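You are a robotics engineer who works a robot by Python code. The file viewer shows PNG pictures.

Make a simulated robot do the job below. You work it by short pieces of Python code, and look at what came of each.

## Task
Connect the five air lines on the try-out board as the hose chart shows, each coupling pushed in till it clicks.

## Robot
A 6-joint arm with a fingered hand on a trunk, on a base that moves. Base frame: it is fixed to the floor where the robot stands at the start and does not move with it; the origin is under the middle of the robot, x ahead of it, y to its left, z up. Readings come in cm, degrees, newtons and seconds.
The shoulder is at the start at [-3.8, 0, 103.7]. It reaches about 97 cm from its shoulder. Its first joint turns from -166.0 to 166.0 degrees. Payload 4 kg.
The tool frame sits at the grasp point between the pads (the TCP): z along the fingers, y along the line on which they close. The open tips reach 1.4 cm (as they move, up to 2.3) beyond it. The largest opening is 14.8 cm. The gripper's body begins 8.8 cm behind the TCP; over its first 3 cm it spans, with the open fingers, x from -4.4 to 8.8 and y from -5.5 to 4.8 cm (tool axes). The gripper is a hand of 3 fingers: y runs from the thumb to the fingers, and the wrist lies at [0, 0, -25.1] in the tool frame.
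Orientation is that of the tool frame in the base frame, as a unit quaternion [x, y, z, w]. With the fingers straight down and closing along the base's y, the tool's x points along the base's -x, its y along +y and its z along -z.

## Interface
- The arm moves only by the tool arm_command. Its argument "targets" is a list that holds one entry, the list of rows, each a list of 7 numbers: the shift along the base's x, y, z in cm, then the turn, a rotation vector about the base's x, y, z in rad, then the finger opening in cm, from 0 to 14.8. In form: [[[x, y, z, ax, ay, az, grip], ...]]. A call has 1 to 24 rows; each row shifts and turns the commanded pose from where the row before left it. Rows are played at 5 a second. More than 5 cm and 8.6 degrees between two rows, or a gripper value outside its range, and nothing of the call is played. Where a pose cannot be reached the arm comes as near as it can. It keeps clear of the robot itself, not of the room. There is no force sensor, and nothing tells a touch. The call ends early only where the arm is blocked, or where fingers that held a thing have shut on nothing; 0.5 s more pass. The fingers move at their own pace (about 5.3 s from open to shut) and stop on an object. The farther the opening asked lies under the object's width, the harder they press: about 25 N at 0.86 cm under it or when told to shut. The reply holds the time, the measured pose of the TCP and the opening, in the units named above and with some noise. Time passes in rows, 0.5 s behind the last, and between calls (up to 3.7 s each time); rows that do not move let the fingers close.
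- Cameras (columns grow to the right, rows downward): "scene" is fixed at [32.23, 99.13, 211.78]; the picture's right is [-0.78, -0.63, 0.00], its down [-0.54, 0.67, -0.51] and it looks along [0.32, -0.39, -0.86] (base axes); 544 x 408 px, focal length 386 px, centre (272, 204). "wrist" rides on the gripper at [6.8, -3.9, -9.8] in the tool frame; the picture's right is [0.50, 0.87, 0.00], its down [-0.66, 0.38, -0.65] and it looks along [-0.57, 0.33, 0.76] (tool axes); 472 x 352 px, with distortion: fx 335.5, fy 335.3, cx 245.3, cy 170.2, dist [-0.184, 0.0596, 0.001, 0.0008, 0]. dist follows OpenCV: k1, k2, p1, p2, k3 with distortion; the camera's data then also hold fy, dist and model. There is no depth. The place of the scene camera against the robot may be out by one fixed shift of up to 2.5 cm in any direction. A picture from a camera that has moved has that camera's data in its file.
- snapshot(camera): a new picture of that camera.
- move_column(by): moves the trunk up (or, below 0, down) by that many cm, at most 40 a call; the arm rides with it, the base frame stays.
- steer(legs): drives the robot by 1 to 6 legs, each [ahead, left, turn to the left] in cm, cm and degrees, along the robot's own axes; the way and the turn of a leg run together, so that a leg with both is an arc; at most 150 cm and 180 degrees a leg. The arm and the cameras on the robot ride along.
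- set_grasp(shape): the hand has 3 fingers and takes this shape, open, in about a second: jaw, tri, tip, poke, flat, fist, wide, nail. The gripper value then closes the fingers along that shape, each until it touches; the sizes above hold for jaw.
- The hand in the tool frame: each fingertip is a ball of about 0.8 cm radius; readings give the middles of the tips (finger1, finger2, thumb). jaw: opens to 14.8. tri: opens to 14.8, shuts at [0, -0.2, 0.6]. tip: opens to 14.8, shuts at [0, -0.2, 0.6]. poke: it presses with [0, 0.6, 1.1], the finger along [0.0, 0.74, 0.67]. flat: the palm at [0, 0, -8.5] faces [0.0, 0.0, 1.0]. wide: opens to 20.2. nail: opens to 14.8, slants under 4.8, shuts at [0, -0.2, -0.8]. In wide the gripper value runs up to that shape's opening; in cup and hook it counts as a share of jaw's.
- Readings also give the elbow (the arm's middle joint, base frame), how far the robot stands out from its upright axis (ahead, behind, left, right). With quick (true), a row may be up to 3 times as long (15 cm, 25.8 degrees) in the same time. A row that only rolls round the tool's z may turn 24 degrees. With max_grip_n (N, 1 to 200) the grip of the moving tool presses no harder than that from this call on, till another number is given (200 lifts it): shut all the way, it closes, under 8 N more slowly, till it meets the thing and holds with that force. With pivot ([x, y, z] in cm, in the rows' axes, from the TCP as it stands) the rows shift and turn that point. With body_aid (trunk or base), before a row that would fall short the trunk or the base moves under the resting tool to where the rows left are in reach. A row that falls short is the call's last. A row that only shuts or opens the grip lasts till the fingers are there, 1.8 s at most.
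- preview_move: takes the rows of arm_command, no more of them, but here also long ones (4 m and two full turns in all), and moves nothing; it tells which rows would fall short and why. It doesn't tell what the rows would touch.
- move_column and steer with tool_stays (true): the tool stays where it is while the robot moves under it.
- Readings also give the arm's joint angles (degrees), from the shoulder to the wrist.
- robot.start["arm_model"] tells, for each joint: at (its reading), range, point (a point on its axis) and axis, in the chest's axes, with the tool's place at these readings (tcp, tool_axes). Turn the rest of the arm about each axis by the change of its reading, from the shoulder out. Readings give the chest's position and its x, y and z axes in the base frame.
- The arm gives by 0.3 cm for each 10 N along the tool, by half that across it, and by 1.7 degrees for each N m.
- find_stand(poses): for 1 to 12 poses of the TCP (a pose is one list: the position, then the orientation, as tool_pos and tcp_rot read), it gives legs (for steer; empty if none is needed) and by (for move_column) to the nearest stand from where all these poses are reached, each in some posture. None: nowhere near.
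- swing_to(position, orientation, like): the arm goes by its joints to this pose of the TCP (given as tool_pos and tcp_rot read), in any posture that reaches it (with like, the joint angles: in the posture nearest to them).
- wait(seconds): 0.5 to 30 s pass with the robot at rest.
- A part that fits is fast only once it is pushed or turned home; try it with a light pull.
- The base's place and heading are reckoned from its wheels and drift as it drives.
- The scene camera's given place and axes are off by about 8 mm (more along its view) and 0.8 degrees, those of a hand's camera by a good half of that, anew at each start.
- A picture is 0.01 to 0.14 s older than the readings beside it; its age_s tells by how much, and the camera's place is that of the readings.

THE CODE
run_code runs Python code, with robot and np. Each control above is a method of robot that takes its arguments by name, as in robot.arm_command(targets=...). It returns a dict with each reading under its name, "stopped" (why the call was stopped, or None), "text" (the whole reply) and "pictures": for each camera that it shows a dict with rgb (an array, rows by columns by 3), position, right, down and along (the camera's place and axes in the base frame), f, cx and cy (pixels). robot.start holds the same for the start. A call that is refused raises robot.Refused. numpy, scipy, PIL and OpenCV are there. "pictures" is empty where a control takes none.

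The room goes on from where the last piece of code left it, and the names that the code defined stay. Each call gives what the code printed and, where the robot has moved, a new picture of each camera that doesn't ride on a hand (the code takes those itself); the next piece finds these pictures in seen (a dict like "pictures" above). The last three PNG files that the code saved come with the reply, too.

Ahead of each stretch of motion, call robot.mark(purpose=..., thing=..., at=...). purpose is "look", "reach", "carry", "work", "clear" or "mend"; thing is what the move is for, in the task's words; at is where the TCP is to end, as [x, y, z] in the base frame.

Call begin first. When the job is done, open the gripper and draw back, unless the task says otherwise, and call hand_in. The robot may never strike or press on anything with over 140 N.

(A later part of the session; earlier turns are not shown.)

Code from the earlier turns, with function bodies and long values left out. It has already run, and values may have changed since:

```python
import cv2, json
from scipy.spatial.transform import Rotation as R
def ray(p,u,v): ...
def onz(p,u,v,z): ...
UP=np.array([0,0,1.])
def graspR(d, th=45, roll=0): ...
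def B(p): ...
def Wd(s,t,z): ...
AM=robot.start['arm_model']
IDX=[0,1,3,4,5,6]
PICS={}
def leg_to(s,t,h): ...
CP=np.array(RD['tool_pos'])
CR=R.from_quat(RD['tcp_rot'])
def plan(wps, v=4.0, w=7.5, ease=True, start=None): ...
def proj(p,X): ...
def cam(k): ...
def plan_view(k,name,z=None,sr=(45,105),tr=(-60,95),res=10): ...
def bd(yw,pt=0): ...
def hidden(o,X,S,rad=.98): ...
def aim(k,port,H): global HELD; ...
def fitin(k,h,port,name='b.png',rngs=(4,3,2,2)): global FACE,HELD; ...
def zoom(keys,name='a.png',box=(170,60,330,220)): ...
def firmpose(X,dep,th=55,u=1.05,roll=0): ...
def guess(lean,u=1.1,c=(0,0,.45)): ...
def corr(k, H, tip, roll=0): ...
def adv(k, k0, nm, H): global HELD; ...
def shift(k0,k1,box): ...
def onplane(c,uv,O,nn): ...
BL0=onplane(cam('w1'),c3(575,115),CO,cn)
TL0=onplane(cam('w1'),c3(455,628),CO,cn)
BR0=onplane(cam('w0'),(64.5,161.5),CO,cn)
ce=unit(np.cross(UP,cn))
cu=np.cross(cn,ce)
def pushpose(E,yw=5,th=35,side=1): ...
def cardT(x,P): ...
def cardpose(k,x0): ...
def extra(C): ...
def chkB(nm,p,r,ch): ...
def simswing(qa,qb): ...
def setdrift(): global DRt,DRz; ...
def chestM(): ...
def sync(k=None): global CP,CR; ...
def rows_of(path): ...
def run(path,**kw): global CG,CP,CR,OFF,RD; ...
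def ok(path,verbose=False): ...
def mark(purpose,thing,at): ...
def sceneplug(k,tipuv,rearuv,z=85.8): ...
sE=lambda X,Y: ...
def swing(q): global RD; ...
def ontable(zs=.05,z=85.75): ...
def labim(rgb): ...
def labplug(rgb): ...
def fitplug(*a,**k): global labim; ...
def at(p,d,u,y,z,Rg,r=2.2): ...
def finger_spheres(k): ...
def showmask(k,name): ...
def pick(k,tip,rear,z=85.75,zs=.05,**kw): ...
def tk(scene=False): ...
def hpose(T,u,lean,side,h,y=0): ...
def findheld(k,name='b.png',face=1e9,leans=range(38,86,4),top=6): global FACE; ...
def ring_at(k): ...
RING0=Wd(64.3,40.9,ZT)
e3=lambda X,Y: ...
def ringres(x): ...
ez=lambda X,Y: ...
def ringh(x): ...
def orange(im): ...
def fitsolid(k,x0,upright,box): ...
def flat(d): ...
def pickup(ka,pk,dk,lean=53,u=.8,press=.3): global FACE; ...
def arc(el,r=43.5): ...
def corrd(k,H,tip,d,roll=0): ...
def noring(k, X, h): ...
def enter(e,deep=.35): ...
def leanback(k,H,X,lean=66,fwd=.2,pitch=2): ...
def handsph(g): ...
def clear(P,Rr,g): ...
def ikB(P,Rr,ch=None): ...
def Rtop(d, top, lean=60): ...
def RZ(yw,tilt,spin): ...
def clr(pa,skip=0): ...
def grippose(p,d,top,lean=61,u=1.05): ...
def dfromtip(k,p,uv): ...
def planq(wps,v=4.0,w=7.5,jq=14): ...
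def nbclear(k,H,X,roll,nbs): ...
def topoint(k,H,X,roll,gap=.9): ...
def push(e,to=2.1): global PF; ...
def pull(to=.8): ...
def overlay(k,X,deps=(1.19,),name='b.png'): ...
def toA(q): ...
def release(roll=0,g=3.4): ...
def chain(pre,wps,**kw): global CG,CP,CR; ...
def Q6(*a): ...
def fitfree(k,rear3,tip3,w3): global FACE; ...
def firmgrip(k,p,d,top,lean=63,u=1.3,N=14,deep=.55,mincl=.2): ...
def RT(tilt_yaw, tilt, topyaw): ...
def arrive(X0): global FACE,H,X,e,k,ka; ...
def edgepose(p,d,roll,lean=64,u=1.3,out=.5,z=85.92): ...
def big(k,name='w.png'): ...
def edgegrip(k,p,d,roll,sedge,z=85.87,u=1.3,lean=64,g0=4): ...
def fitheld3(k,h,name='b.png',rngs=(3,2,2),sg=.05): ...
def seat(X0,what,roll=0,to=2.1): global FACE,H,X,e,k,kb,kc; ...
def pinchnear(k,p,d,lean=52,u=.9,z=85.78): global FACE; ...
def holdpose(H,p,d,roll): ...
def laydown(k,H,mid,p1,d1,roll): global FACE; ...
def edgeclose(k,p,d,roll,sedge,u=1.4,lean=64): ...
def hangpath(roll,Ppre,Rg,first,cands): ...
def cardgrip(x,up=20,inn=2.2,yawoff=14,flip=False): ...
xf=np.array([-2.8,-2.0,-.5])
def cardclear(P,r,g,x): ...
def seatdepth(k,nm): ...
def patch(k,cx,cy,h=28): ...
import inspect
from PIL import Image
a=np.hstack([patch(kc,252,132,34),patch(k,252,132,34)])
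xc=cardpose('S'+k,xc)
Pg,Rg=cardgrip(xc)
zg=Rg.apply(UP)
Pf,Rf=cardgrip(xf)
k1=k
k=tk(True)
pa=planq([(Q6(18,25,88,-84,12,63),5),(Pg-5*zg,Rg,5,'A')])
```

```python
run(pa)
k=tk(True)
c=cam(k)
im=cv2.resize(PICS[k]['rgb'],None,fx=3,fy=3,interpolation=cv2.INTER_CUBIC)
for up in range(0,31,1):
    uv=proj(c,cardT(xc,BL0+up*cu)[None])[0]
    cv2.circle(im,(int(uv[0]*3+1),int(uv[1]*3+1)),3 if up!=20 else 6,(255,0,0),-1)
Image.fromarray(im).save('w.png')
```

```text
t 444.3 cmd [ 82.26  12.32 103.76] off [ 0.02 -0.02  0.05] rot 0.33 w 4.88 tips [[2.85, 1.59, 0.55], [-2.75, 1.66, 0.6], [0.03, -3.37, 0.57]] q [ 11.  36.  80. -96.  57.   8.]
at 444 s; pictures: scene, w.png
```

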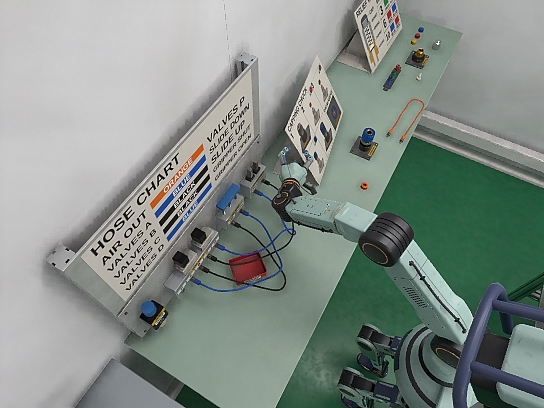

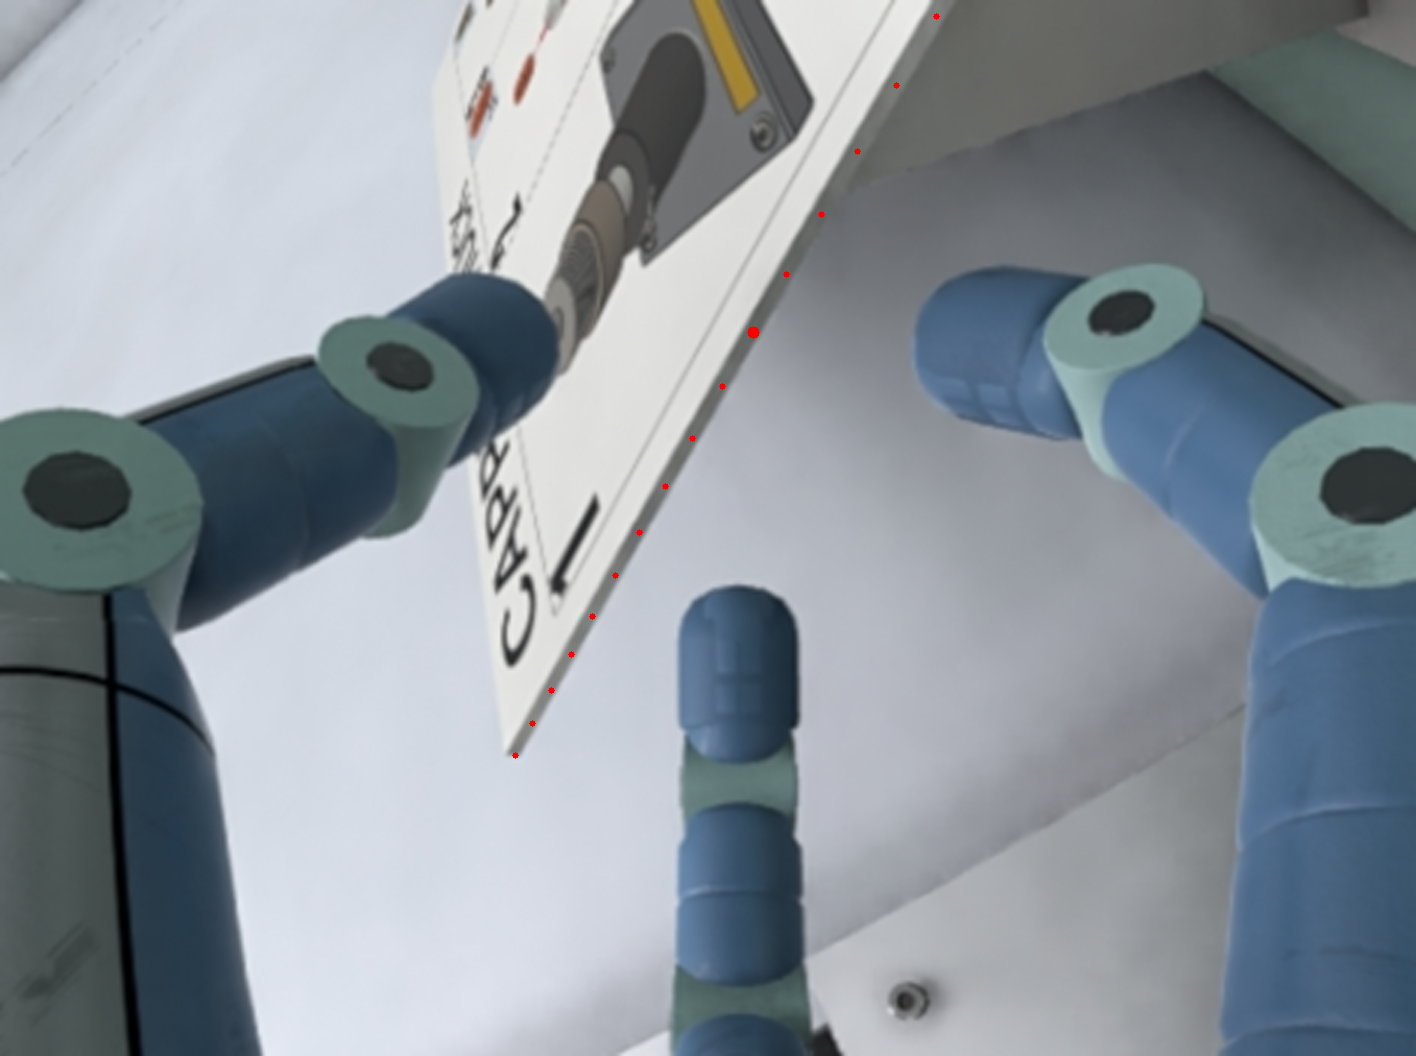

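```python
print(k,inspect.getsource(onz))
kp='w%d'%(int(k[1:])-1)
Rc=R.from_euler('z',xc[2],degrees=True);e_=Rc.apply(ce);b_=np.cross(UP,e_);F0=cardT(xc,BL0)
def incard(P): return np.array([(P-F0)@e_,(P-F0)@b_,P[2]-85.1]).round(2)
def ray3(k,u,v):
    c=cam(k);P1=onz(c,(u-1)/3,(v-1)/3,0.);P2=onz(c,(u-1)/3,(v-1)/3,85.);return P1,P2
print('plate corner',incard(onz(cam(kp),244/3,38/3,85.4)),'gusset foot',incard(onz(cam(kp),220/3,232/3,85.4)),incard(onz(cam(k),1368/3,15/3,85.4)))
```

```text
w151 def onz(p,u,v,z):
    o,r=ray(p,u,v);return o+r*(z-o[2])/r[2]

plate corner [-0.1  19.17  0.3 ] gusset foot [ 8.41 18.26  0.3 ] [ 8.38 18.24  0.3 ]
at 444 s; pictures: none, as the robot has not moved
```

```python
def ong(k,u,v):
    o,r=ray(cam(k),u/3,v/3);return o+r*(8.4-(o-F0)@e_)/(r@e_)
print(incard(ong(k,870,180)),incard(ong(kp,408,877)),incard(ong(kp,315,575)))
g1=incard(ong(kp,408,877));g0=np.array([8.4,18.25,.3])
def gus(x,h):
    Rc=R.from_euler('z',x[2],degrees=True);e=Rc.apply(ce);b=np.cross(UP,e);f=(h-g0[2])/(g1[2]-g0[2]);g=g0+f*(g1-g0);return B(cardT(x,BL0)+g[0]*e+g[1]*b)[:2]
for f in np.linspace(0,1,11):
    x=xc+(np.array(xf)-xc)*f;print(round(f,1),x,gus(x,8.3),gus(x,.3))
pa1=plan([(Pg,Rg,None)],v=2)
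print(ok(pa1),[cardclear(*x,xc) for x in pa1])
```

```text
[ 8.4  14.19 13.92] [ 8.4  12.25 20.43] [ 8.4  14.95 11.74]
0.0 [  2.71 -26.29  -4.15] [90.66  2.05] [93.   2.5]
0.1 [  2.16 -23.86  -3.79] [90.02  4.51] [92.36  4.98]
0.2 [  1.61 -21.43  -3.42] [89.38  6.97] [91.71  7.45]
0.3 [  1.06 -19.    -3.06] [88.74  9.43] [91.07  9.92]
0.4 [  0.5  -16.57  -2.69] [88.1  11.89] [90.43 12.4 ]
0.5 [ -0.05 -14.15  -2.33] [87.46 14.35] [89.79 14.87]
0.6 [ -0.6  -11.72  -1.96] [86.82 16.8 ] [89.14 17.34]
0.7 [-1.15 -9.29 -1.6 ] [86.18 19.26] [88.5  19.81]
0.8 [-1.7  -6.86 -1.23] [85.54 21.72] [87.86 22.29]
0.9 [-2.25 -4.43 -0.87] [84.9  24.17] [87.21 24.76]
1.0 [-2.8 -2.  -0.5] [84.26 26.63] [86.57 27.23]
q min [ 11.  36.  73. -97.  53.   5.] max [ 15.  41.  80. -96.  57.   8.] maxstep 2.0
True [1.5, 0.8, 0.8, 1.0, 1.1]
at 444 s; pictures: scene
```

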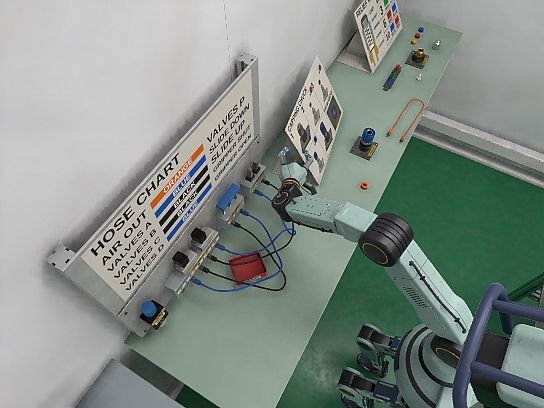

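```python
xf=[-2.9,-2.3,-0.5]
pa1=plan([(Pg,Rg,None)],v=2);pa1=pa1+[(Pg,Rg,0.)]*2
run(pa1,max_grip_n=10)
k=tk();big(k)
xm=[-2.6,-12,-1.6]
Pm,Rm=cardgrip(xm);Pf,Rf=cardgrip(xf)
pa=plan([(Pm,Rm,None),(Pf,Rf,None)],v=1.5);print(len(pa),ok(pa));clr(pa)
```

```text
t 448.8 cmd [ 83.89   7.73 102.64] off [-0.07  0.05 -0.03] rot 0.38 w 0.28 tips [[0.5, 0.4, 0.61], [-0.6, 0.39, 0.58], [0.02, -1.11, 0.67]] q [ 15.  41.  73. -97.  53.   5.]
q min [  -9.   27.   73. -100.   53.    5.] max [ 15.  41.  99. -93.  72.  18.] maxstep 3.0
19 True
clearance (7.1, 'tops', 0)
at 449 s; pictures: scene, w.png
```

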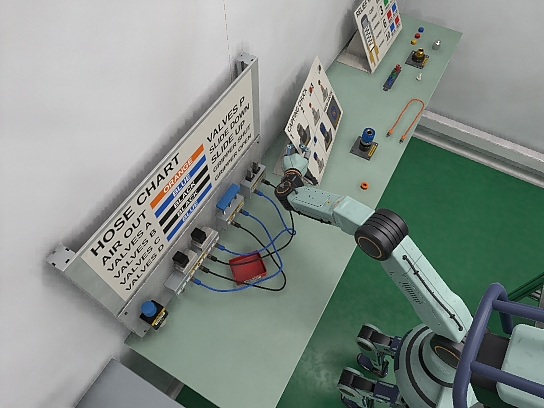

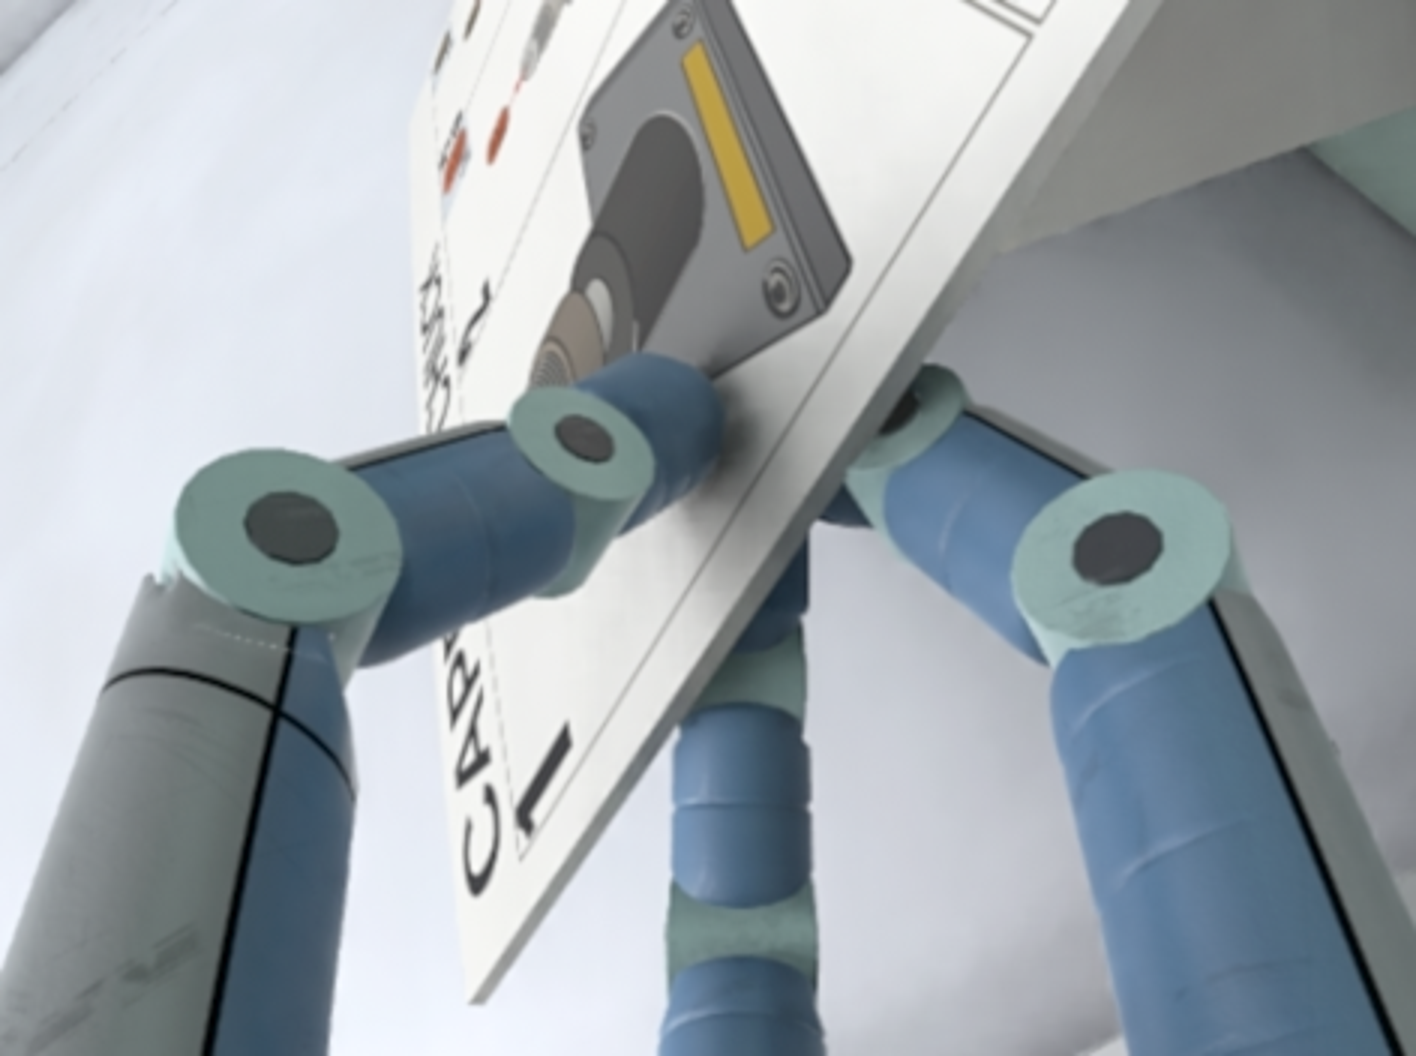

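```python
xm=[-1.6,-12,-1.6];Pm,Rm=cardgrip(xm)
mark('carry','instruction card (to put back)',Pf)
pa=plan([(Pm,Rm,None)],v=1.8);assert ok(pa);run(pa)
k=tk(True);big(k);x1=cardpose('S'+k,xm);print(gus(x1,8.3));plan_view('S'+k,'b.png',sr=(55,105),tr=(-30,70),res=14)
```

```text
q min [  2.  29.  73. -98.  53.   5.] max [ 15.  41.  95. -97.  64.  16.] maxstep 3.0
t 451.1 cmd [ 78.72  21.91 102.64] off [-0.04  0.02  0.05] rot 0.31 w 0.28 tips [[0.5, 0.4, 0.61], [-0.6, 0.39, 0.58], [0.02, -1.11, 0.67]] q [  2.  30.  95. -98.  64.  16.]
card shift s,t,yaw [ -0.45 -11.65   1.82] cost 6.8 {'FL': [68.4, 20.6], 'FR': [80.6, -19.6], 'RR': [98.9, -14.0], 'TL': [82.8, 25.0]}
[86.04 17.13]
at 451 s; pictures: scene, w.png, b.png
```

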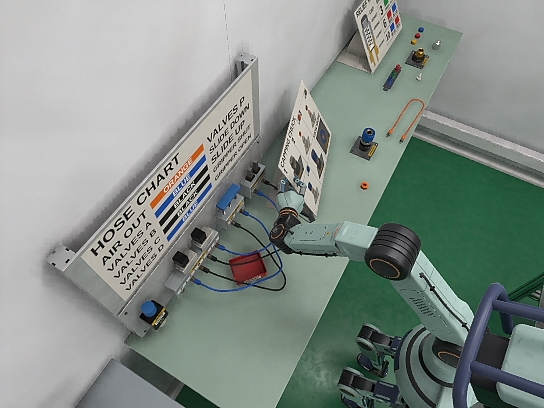

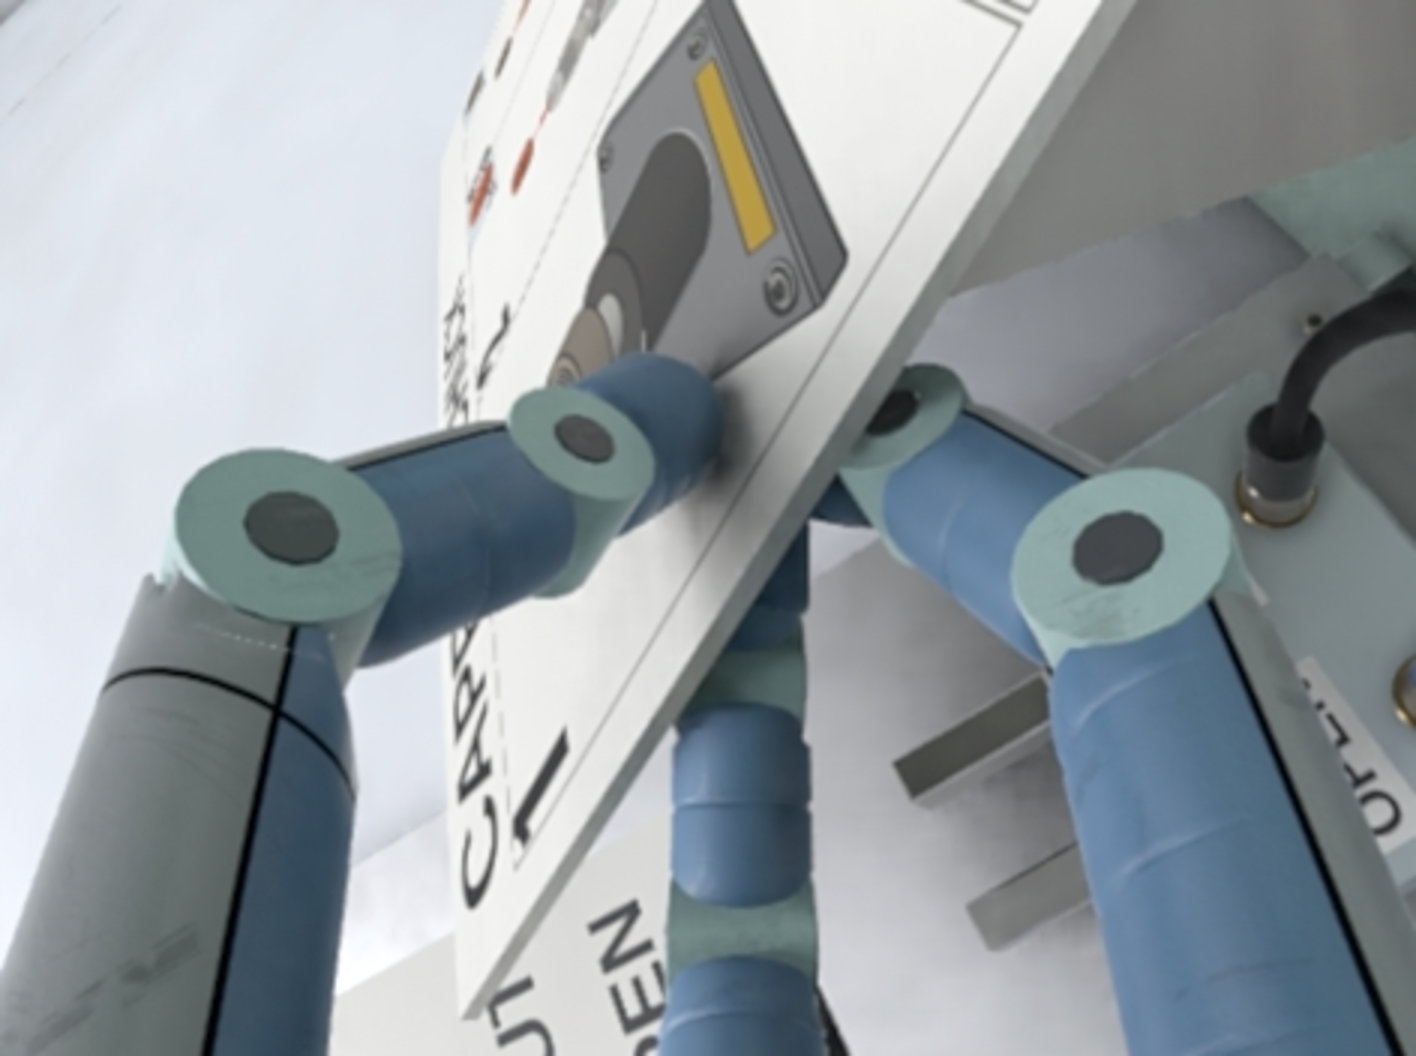

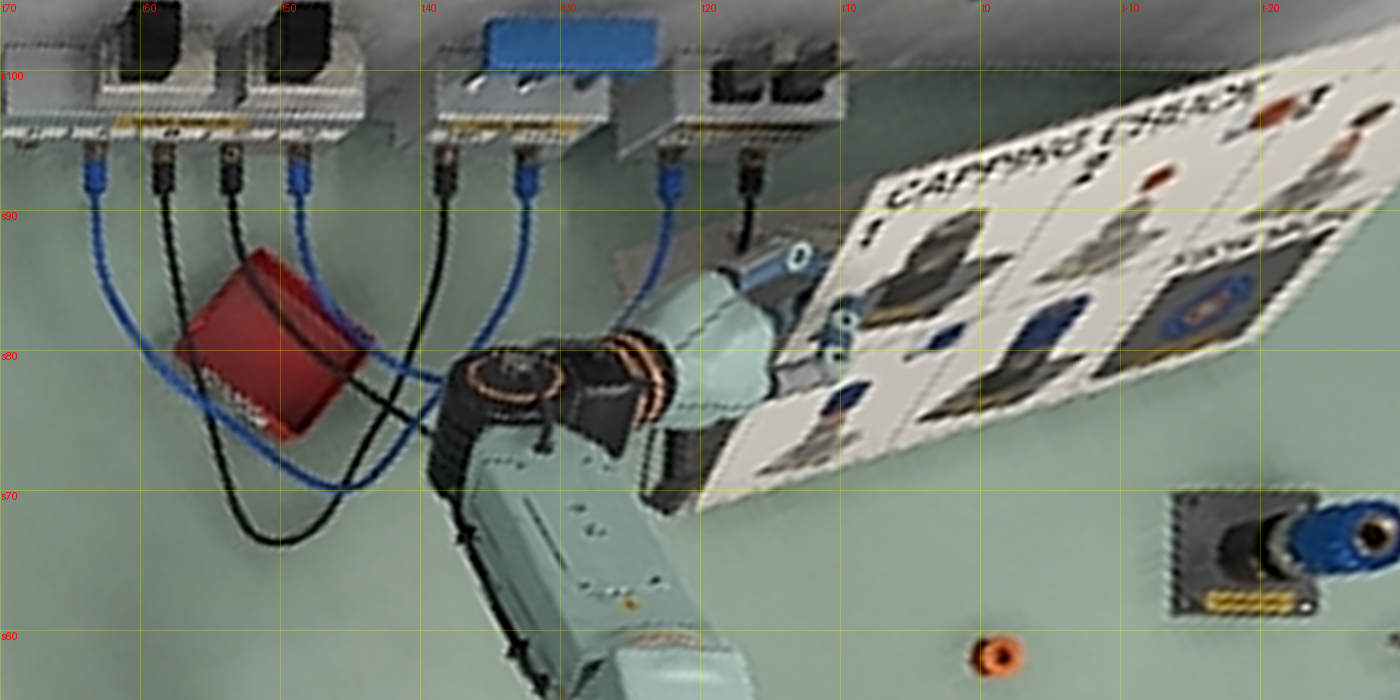

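```python
Pf,Rf=cardgrip([-3.2,-2.5,-.3]);Pm2,Rm2=cardgrip([-2.8,-7.5,-.8])
pa=plan([(Pm2,Rm2,None),(Pf,Rf,None)],v=1.3);assert ok(pa);run(pa)
k=tk(True);big(k);x1=cardpose('S'+k,xf);print(gus(x1,8.3));plan_view('S'+k,'b.png',sr=(55,105),tr=(-30,70),res=14)
```

```text
q min [ -8.  27.  95. -98.  64.  16.] max [  2.  30. 100. -93.  71.  18.] maxstep 1.0
t 453.2 cmd [ 76.68  31.35 102.64] off [ 0.04 -0.03  0.03] rot 0.26 w 0.28 tips [[0.5, 0.4, 0.61], [-0.6, 0.39, 0.58], [0.02, -1.11, 0.67]] q [ -8.  27. 100. -93.  72.  18.]
card shift s,t,yaw [-5.09 -2.67 -6.2 ] cost 6.7 {'FL': [66.4, 31.3], 'FR': [72.9, -10.1], 'RR': [91.8, -7.2], 'TL': [81.2, 33.8]}
[83.35 25.49]
at 453 s; pictures: scene, w.png, b.png
```

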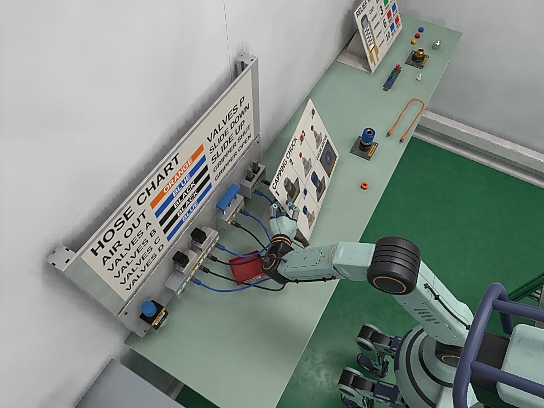

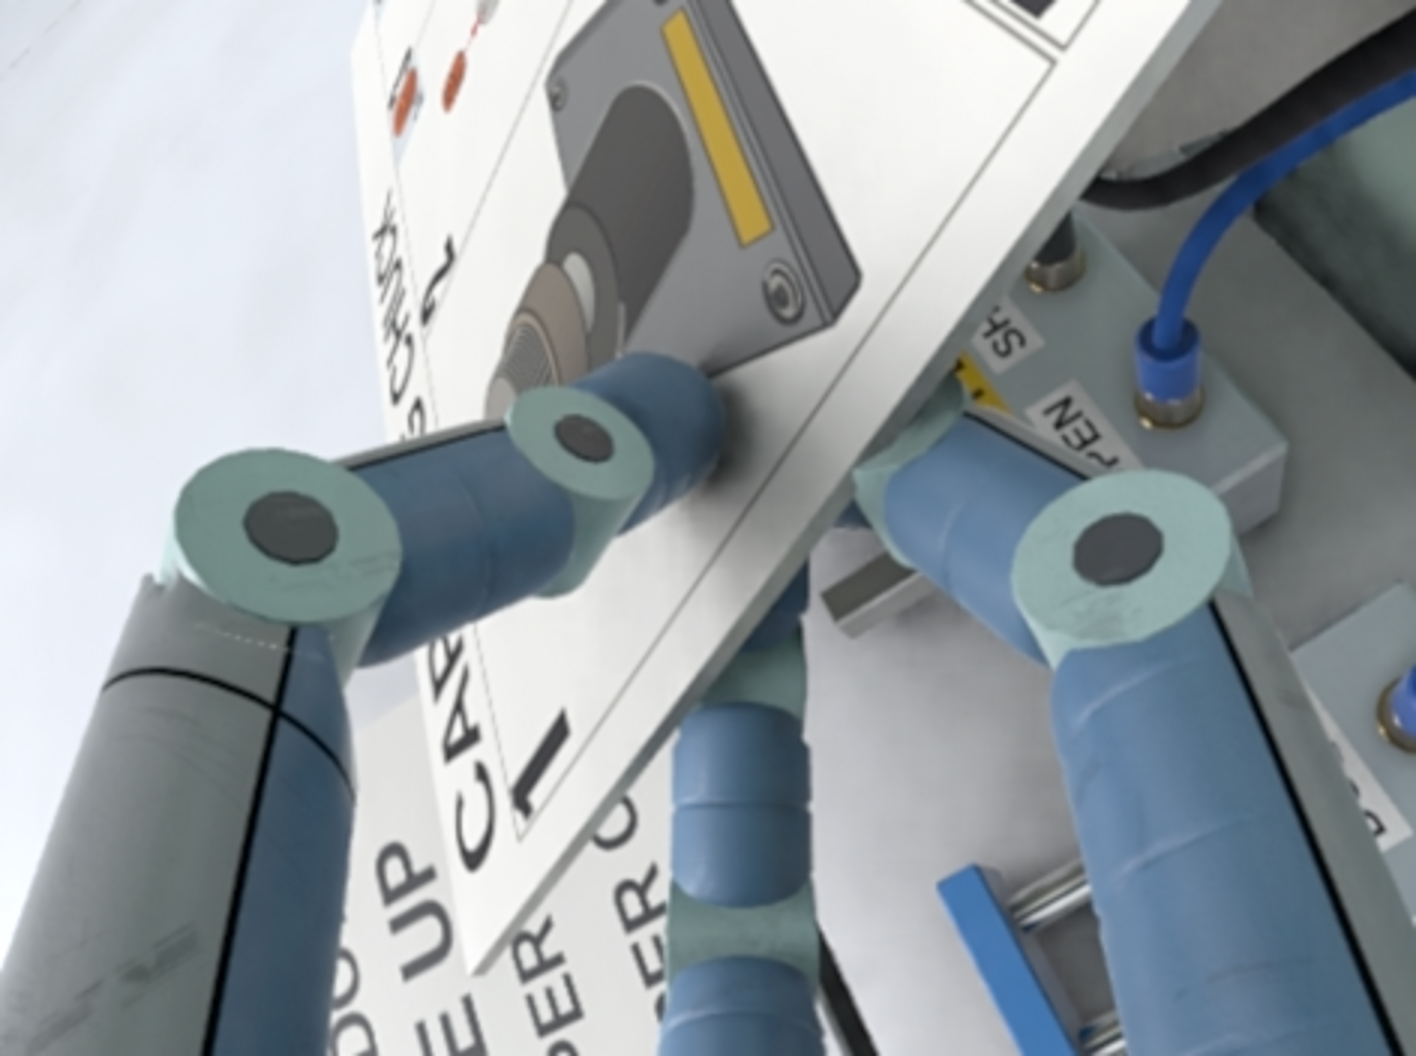

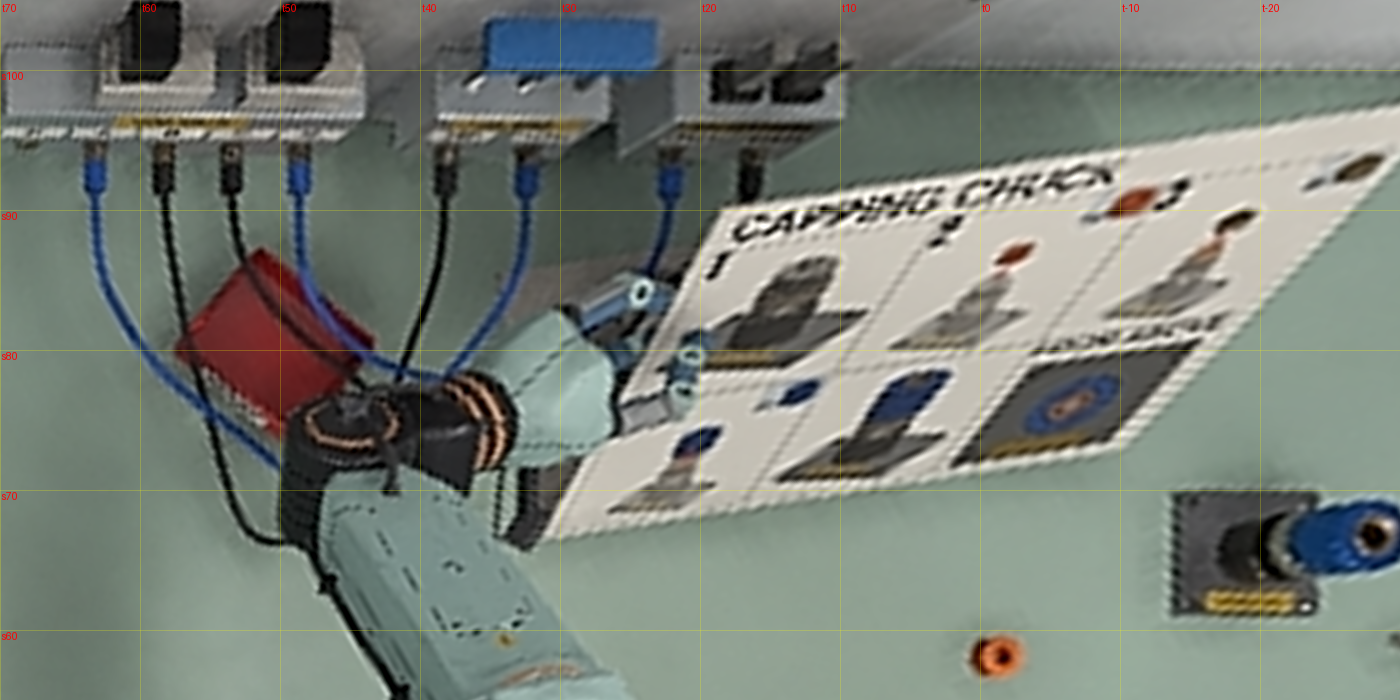

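```python
Q=CP+CR.apply([0,-.3,.6]);Rz_=R.from_euler('z',18,degrees=True);R1=Rz_*CR;P1=Q-R1.apply([0,-.3,.6])
pa=plan([(P1,R1,None)],v=1,w=3);assert ok(pa);mark('carry','instruction card (to put back)',P1);run(pa,max_grip_n=22)
k=tk(True);big(k);x1=cardpose('S'+k,[-3.5,-2.5,-2]);print(gus(x1,8.3));plan_view('S'+k,'b.png',sr=(55,105),tr=(-30,70),res=14)
```

```text
q min [  -8.   19.  100. -115.   59.   18.] max [ -4.  27. 115. -93.  72.  29.] maxstep 4.0
t 455.4 cmd [ 76.48  31.31 102.64] off [-0.08 -0.06  0.08] rot 0.72 w 0.32 tips [[0.42, 0.45, 0.57], [-0.64, 0.46, 0.53], [-0.04, -1.08, 0.56]] q [  -4.   19.  115. -114.   59.   29.]
card shift s,t,yaw [-1.52 -2.    5.34] cost 7.9 {'FL': [66.3, 29.3], 'FR': [81.0, -10.0], 'RR': [98.9, -3.4], 'TL': [80.3, 34.6]}
[84.09 26.97]
at 455 s; pictures: scene, w.png, b.png
```

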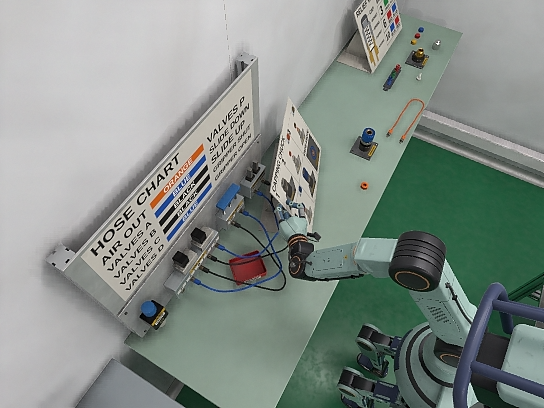

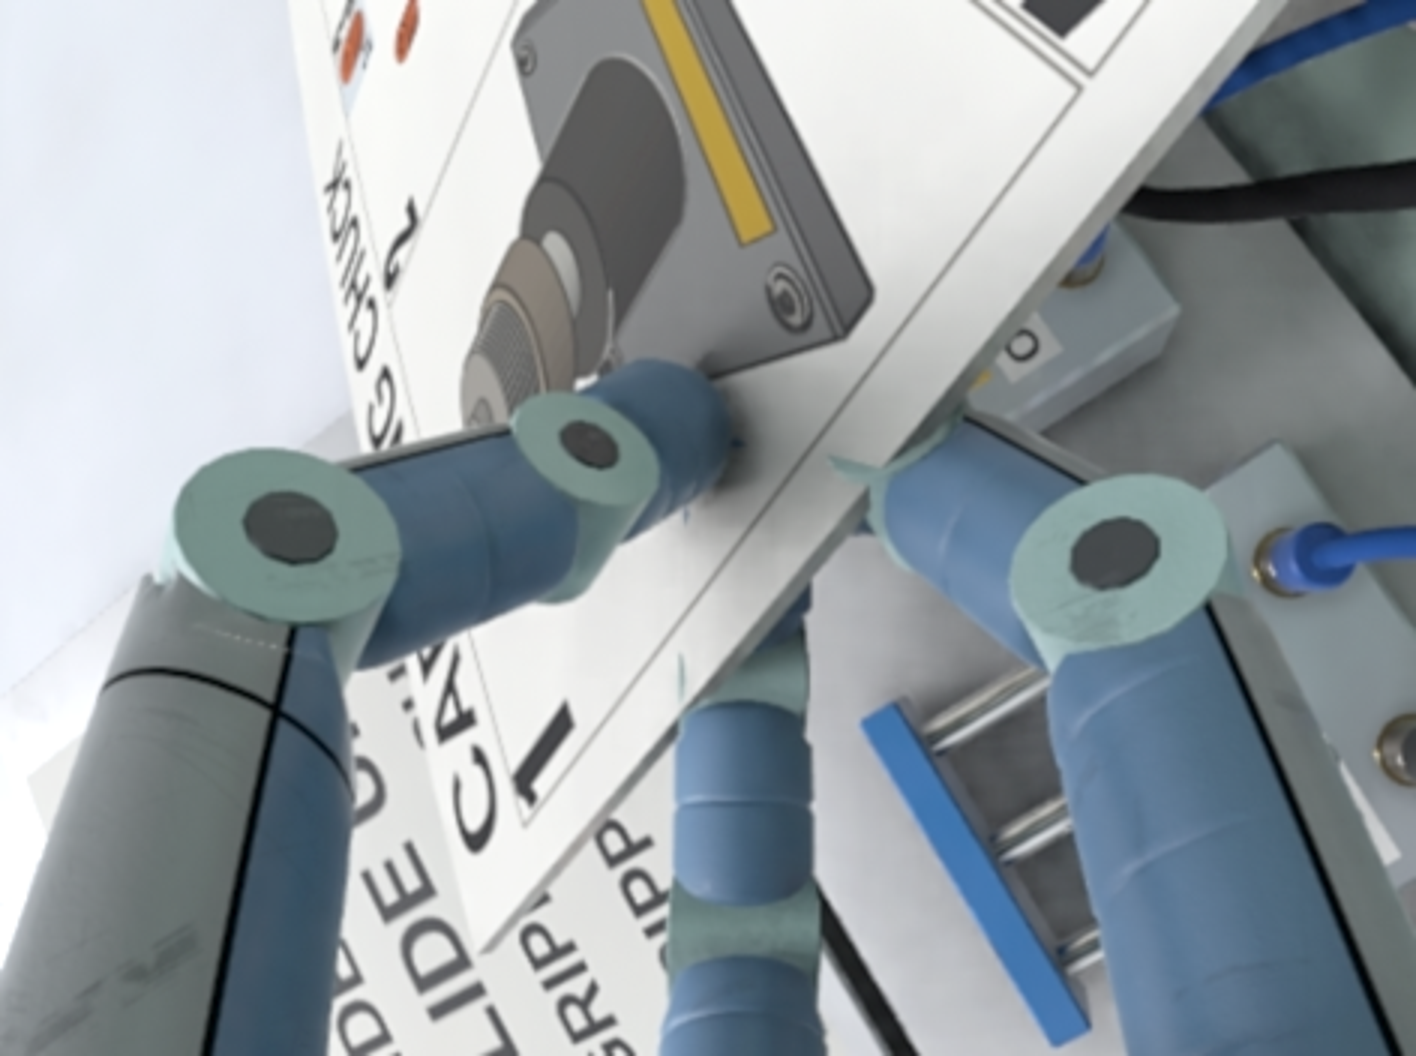

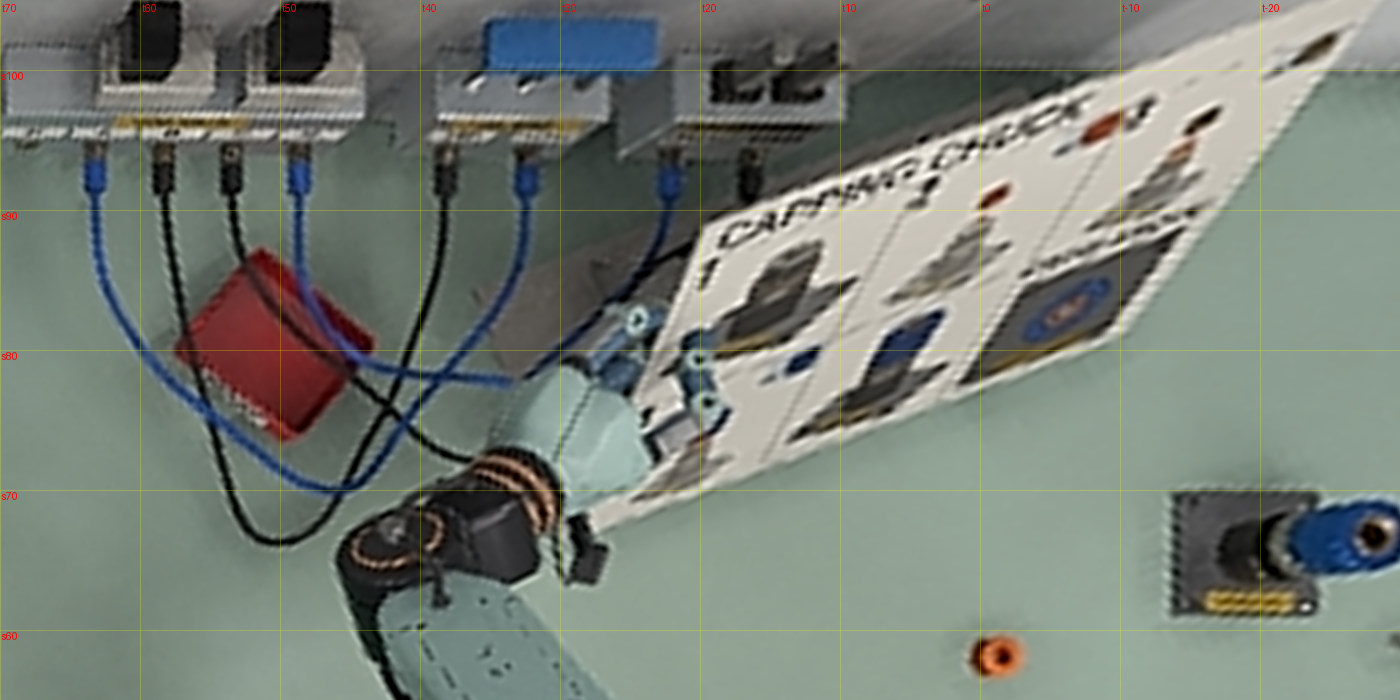

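```python
bb=np.cross(UP,ce)
def cardoff(x):
    pts={'FL':BL0,'FC':BL0+21*ce,'FR':BR0,'base c':BL0+21*ce+9.55*bb,'face c':BL0+21*ce+15*cu,'RL':BL0+19.1*bb,'RR':BR0+19.1*bb,'TL':TL0}
    print({a:round(float(np.linalg.norm(cardT(x,P)-P)),2) for a,P in pts.items()})
cardoff(x1);print(B(BL0),B(BR0))
```

```text
{'FL': 4.59, 'FC': 3.03, 'FR': 2.22, 'base c': 2.45, 'face c': 2.56, 'RL': 4.04, 'RR': 0.45, 'TL': 4.11}
[69.44 32.66 85.4 ] [80.38 -7.86 85.49]
at 455 s; pictures: none, as the robot has not moved
```

```python
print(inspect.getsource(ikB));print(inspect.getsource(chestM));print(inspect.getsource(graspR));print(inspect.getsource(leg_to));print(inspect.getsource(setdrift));print(AM['range'])
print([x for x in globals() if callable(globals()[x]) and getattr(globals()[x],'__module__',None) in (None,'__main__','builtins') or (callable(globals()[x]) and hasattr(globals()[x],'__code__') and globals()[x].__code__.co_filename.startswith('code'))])
S=cam('S'+k)
for uv in [(418,138),(544,183),(505,297),(544,275),(513,292)]: print(uv,B(onz(S,*uv,0)))
Image.fromarray(cv2.resize(S['rgb'][0:330,300:544],None,fx=4,fy=4,interpolation=cv2.INTER_CUBIC)).save('a.png')
plan_view('S'+k,'b.png',sr=(40,105),tr=(-125,10),res=11)
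```

```text
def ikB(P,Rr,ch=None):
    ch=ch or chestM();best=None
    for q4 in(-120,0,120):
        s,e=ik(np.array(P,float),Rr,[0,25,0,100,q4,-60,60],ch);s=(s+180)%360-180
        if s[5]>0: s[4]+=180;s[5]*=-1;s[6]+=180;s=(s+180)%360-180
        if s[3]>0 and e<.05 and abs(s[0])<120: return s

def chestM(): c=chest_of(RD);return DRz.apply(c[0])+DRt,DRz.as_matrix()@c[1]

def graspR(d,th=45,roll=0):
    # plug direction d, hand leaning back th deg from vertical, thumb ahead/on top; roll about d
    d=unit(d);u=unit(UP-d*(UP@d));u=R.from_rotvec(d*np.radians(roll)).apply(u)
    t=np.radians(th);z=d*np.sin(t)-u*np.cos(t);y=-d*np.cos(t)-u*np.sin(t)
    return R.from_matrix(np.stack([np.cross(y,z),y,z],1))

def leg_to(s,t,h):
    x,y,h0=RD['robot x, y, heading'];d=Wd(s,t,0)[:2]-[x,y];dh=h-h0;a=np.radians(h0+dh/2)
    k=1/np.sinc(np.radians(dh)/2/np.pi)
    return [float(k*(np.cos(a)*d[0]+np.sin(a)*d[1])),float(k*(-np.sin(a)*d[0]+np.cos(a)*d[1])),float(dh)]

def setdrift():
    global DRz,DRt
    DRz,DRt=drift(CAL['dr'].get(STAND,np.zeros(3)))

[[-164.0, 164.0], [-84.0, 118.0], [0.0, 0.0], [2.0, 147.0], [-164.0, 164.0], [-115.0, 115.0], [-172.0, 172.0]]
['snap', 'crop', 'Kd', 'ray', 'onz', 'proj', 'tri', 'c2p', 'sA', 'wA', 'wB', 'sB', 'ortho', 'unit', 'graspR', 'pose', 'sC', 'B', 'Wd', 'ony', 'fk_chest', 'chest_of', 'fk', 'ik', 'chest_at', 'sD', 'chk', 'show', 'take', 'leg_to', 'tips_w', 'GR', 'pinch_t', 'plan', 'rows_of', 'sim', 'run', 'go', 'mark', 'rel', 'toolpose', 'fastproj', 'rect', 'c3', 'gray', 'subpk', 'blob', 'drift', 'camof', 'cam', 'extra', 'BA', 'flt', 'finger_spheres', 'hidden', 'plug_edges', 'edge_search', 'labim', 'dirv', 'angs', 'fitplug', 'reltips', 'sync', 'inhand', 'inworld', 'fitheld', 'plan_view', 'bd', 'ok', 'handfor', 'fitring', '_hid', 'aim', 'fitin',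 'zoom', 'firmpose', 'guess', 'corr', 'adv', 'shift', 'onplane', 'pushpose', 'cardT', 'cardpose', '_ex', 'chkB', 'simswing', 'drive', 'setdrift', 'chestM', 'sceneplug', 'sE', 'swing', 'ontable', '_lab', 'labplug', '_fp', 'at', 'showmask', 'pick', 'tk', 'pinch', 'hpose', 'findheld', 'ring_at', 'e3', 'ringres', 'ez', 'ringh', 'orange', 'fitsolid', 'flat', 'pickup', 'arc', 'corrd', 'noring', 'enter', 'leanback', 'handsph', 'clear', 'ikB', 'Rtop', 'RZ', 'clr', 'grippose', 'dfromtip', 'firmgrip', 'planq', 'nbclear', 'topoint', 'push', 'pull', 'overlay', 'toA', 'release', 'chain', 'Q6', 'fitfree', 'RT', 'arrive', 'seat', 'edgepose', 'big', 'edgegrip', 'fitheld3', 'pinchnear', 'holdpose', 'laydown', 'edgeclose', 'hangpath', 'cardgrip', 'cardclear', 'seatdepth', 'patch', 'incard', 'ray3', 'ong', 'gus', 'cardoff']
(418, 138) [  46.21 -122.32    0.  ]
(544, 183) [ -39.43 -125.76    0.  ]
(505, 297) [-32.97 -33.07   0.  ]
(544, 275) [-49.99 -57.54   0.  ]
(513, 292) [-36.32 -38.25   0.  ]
at 455 s; pictures: a.png, b.png
```

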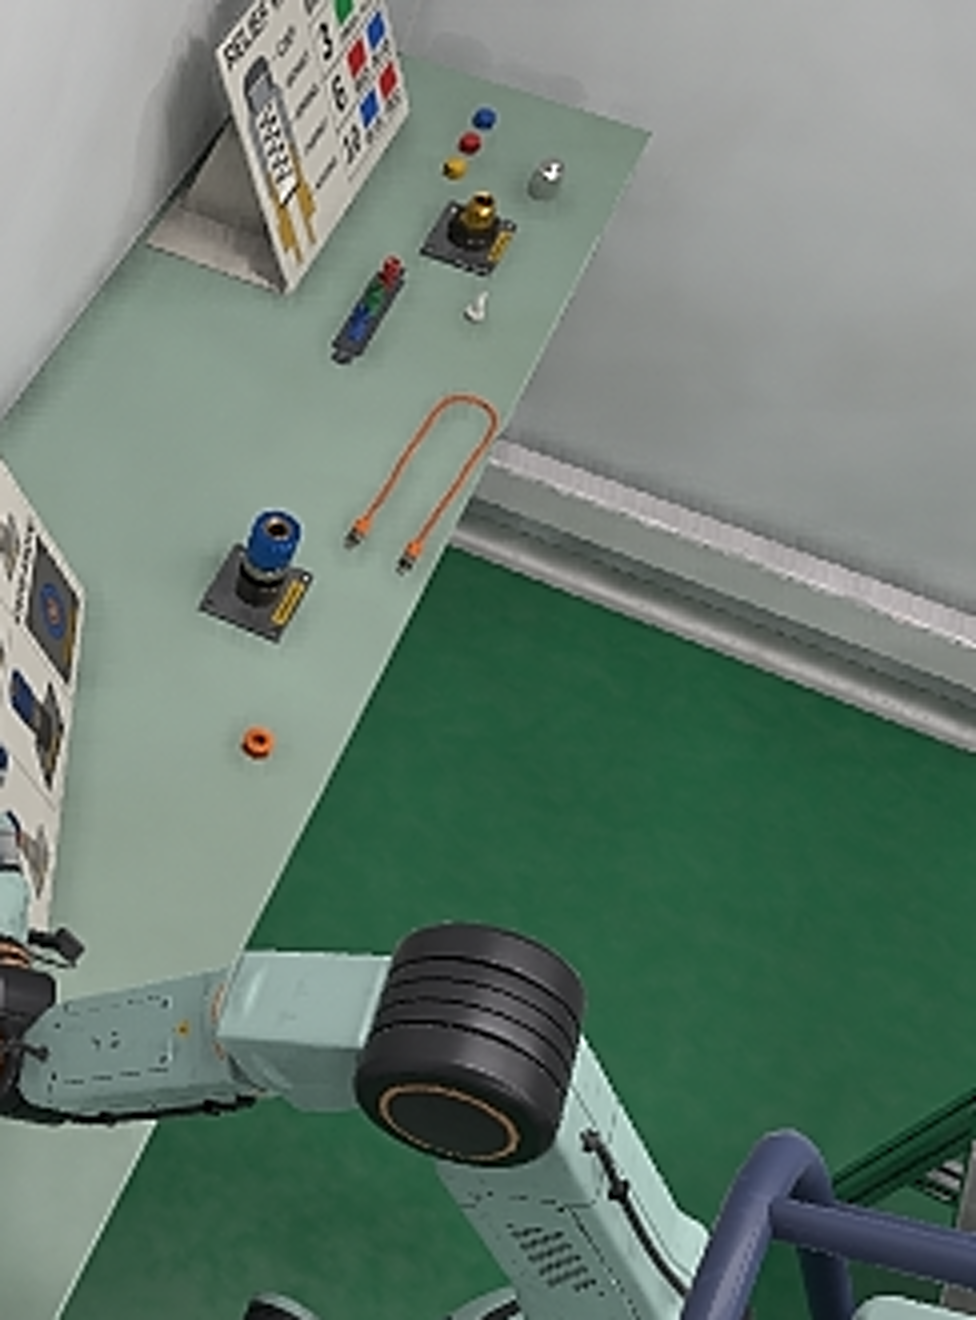

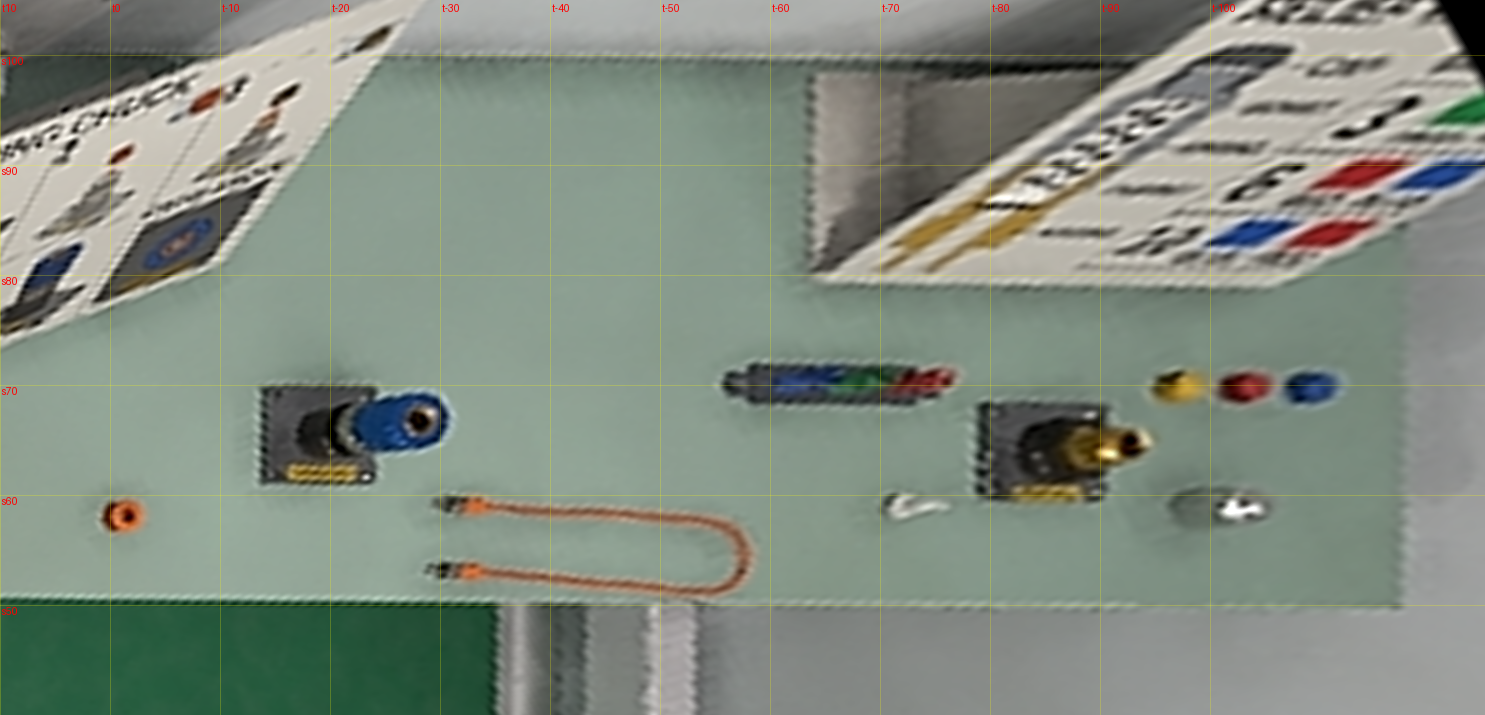

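```python
xr=fitsolid('S'+k,[58,-1],True,(355,177,375,195));print(RING0)
def Rdown(yw,tilt=0,spin=0): return RZ(yw,tilt,spin)
for yw in range(-180,180,30):
    r=Rdown(yw);o=[]
    for P in (Wd(58.1,-.9,86.6),Wd(63,41,86.6)):
        q=ikB(P,r);o.append(toA(q)[IDX].round(0).tolist())
    print(yw,o,'cam side',B(r.apply([6.8,-3.9,0])).round(0))
```

```text
ring [58.13 -0.95] 0.4
[56.85 50.75 85.1 ]
-180 [[49.0, 44.0, 67.0, 9.0, 62.0, -173.0], [7.0, 19.0, 108.0, 2.0, 43.0, -128.0]] cam side [-4. -7.  0.]
-150 [[49.0, 44.0, 67.0, 9.0, 62.0, 157.0], [7.0, 19.0, 108.0, 2.0, 43.0, -158.0]] cam side [-0. -8.  0.]
-120 [[49.0, 44.0, 67.0, 9.0, 62.0, 127.0], [7.0, 19.0, 108.0, 2.0, 43.0, 172.0]] cam side [ 4. -7.  0.]
-90 [[49.0, 44.0, 67.0, 9.0, 62.0, 97.0], [7.0, 19.0, 108.0, 2.0, 43.0, 142.0]] cam side [ 7. -4.  0.]
-60 [[49.0, 44.0, 67.0, 9.0, 62.0, 67.0], [7.0, 19.0, 108.0, 2.0, 43.0, 112.0]] cam side [ 8. -0.  0.]
-30 [[49.0, 44.0, 67.0, 9.0, 62.0, 37.0], [7.0, 19.0, 108.0, 2.0, 43.0, 82.0]] cam side [7. 4. 0.]
0 [[49.0, 44.0, 67.0, 9.0, 62.0, 7.0], [7.0, 19.0, 108.0, 2.0, 43.0, 52.0]] cam side [4. 7. 0.]
30 [[49.0, 44.0, 67.0, 9.0, 62.0, -23.0], [7.0, 19.0, 108.0, 2.0, 43.0, 22.0]] cam side [0. 8. 0.]
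60 [[49.0, 44.0, 67.0, 9.0, 62.0, -53.0], [7.0, 19.0, 108.0, 2.0, 43.0, -8.0]] cam side [-4.  7.  0.]
90 [[49.0, 44.0, 67.0, 9.0, 62.0, -83.0], [7.0, 19.0, 108.0, 2.0, 43.0, -38.0]] cam side [-7.  4.  0.]
120 [[49.0, 44.0, 67.0, 9.0, 62.0, -113.0], [7.0, 19.0, 108.0, 2.0, 43.0, -68.0]] cam side [-8.  0.  0.]
150 [[49.0, 44.0, 67.0, 9.0, 62.0, -143.0], [7.0, 19.0, 108.0, 2.0, 43.0, -98.0]] cam side [-7. -4.  0.]
at 455 s; pictures: none, as the robot has not moved
```

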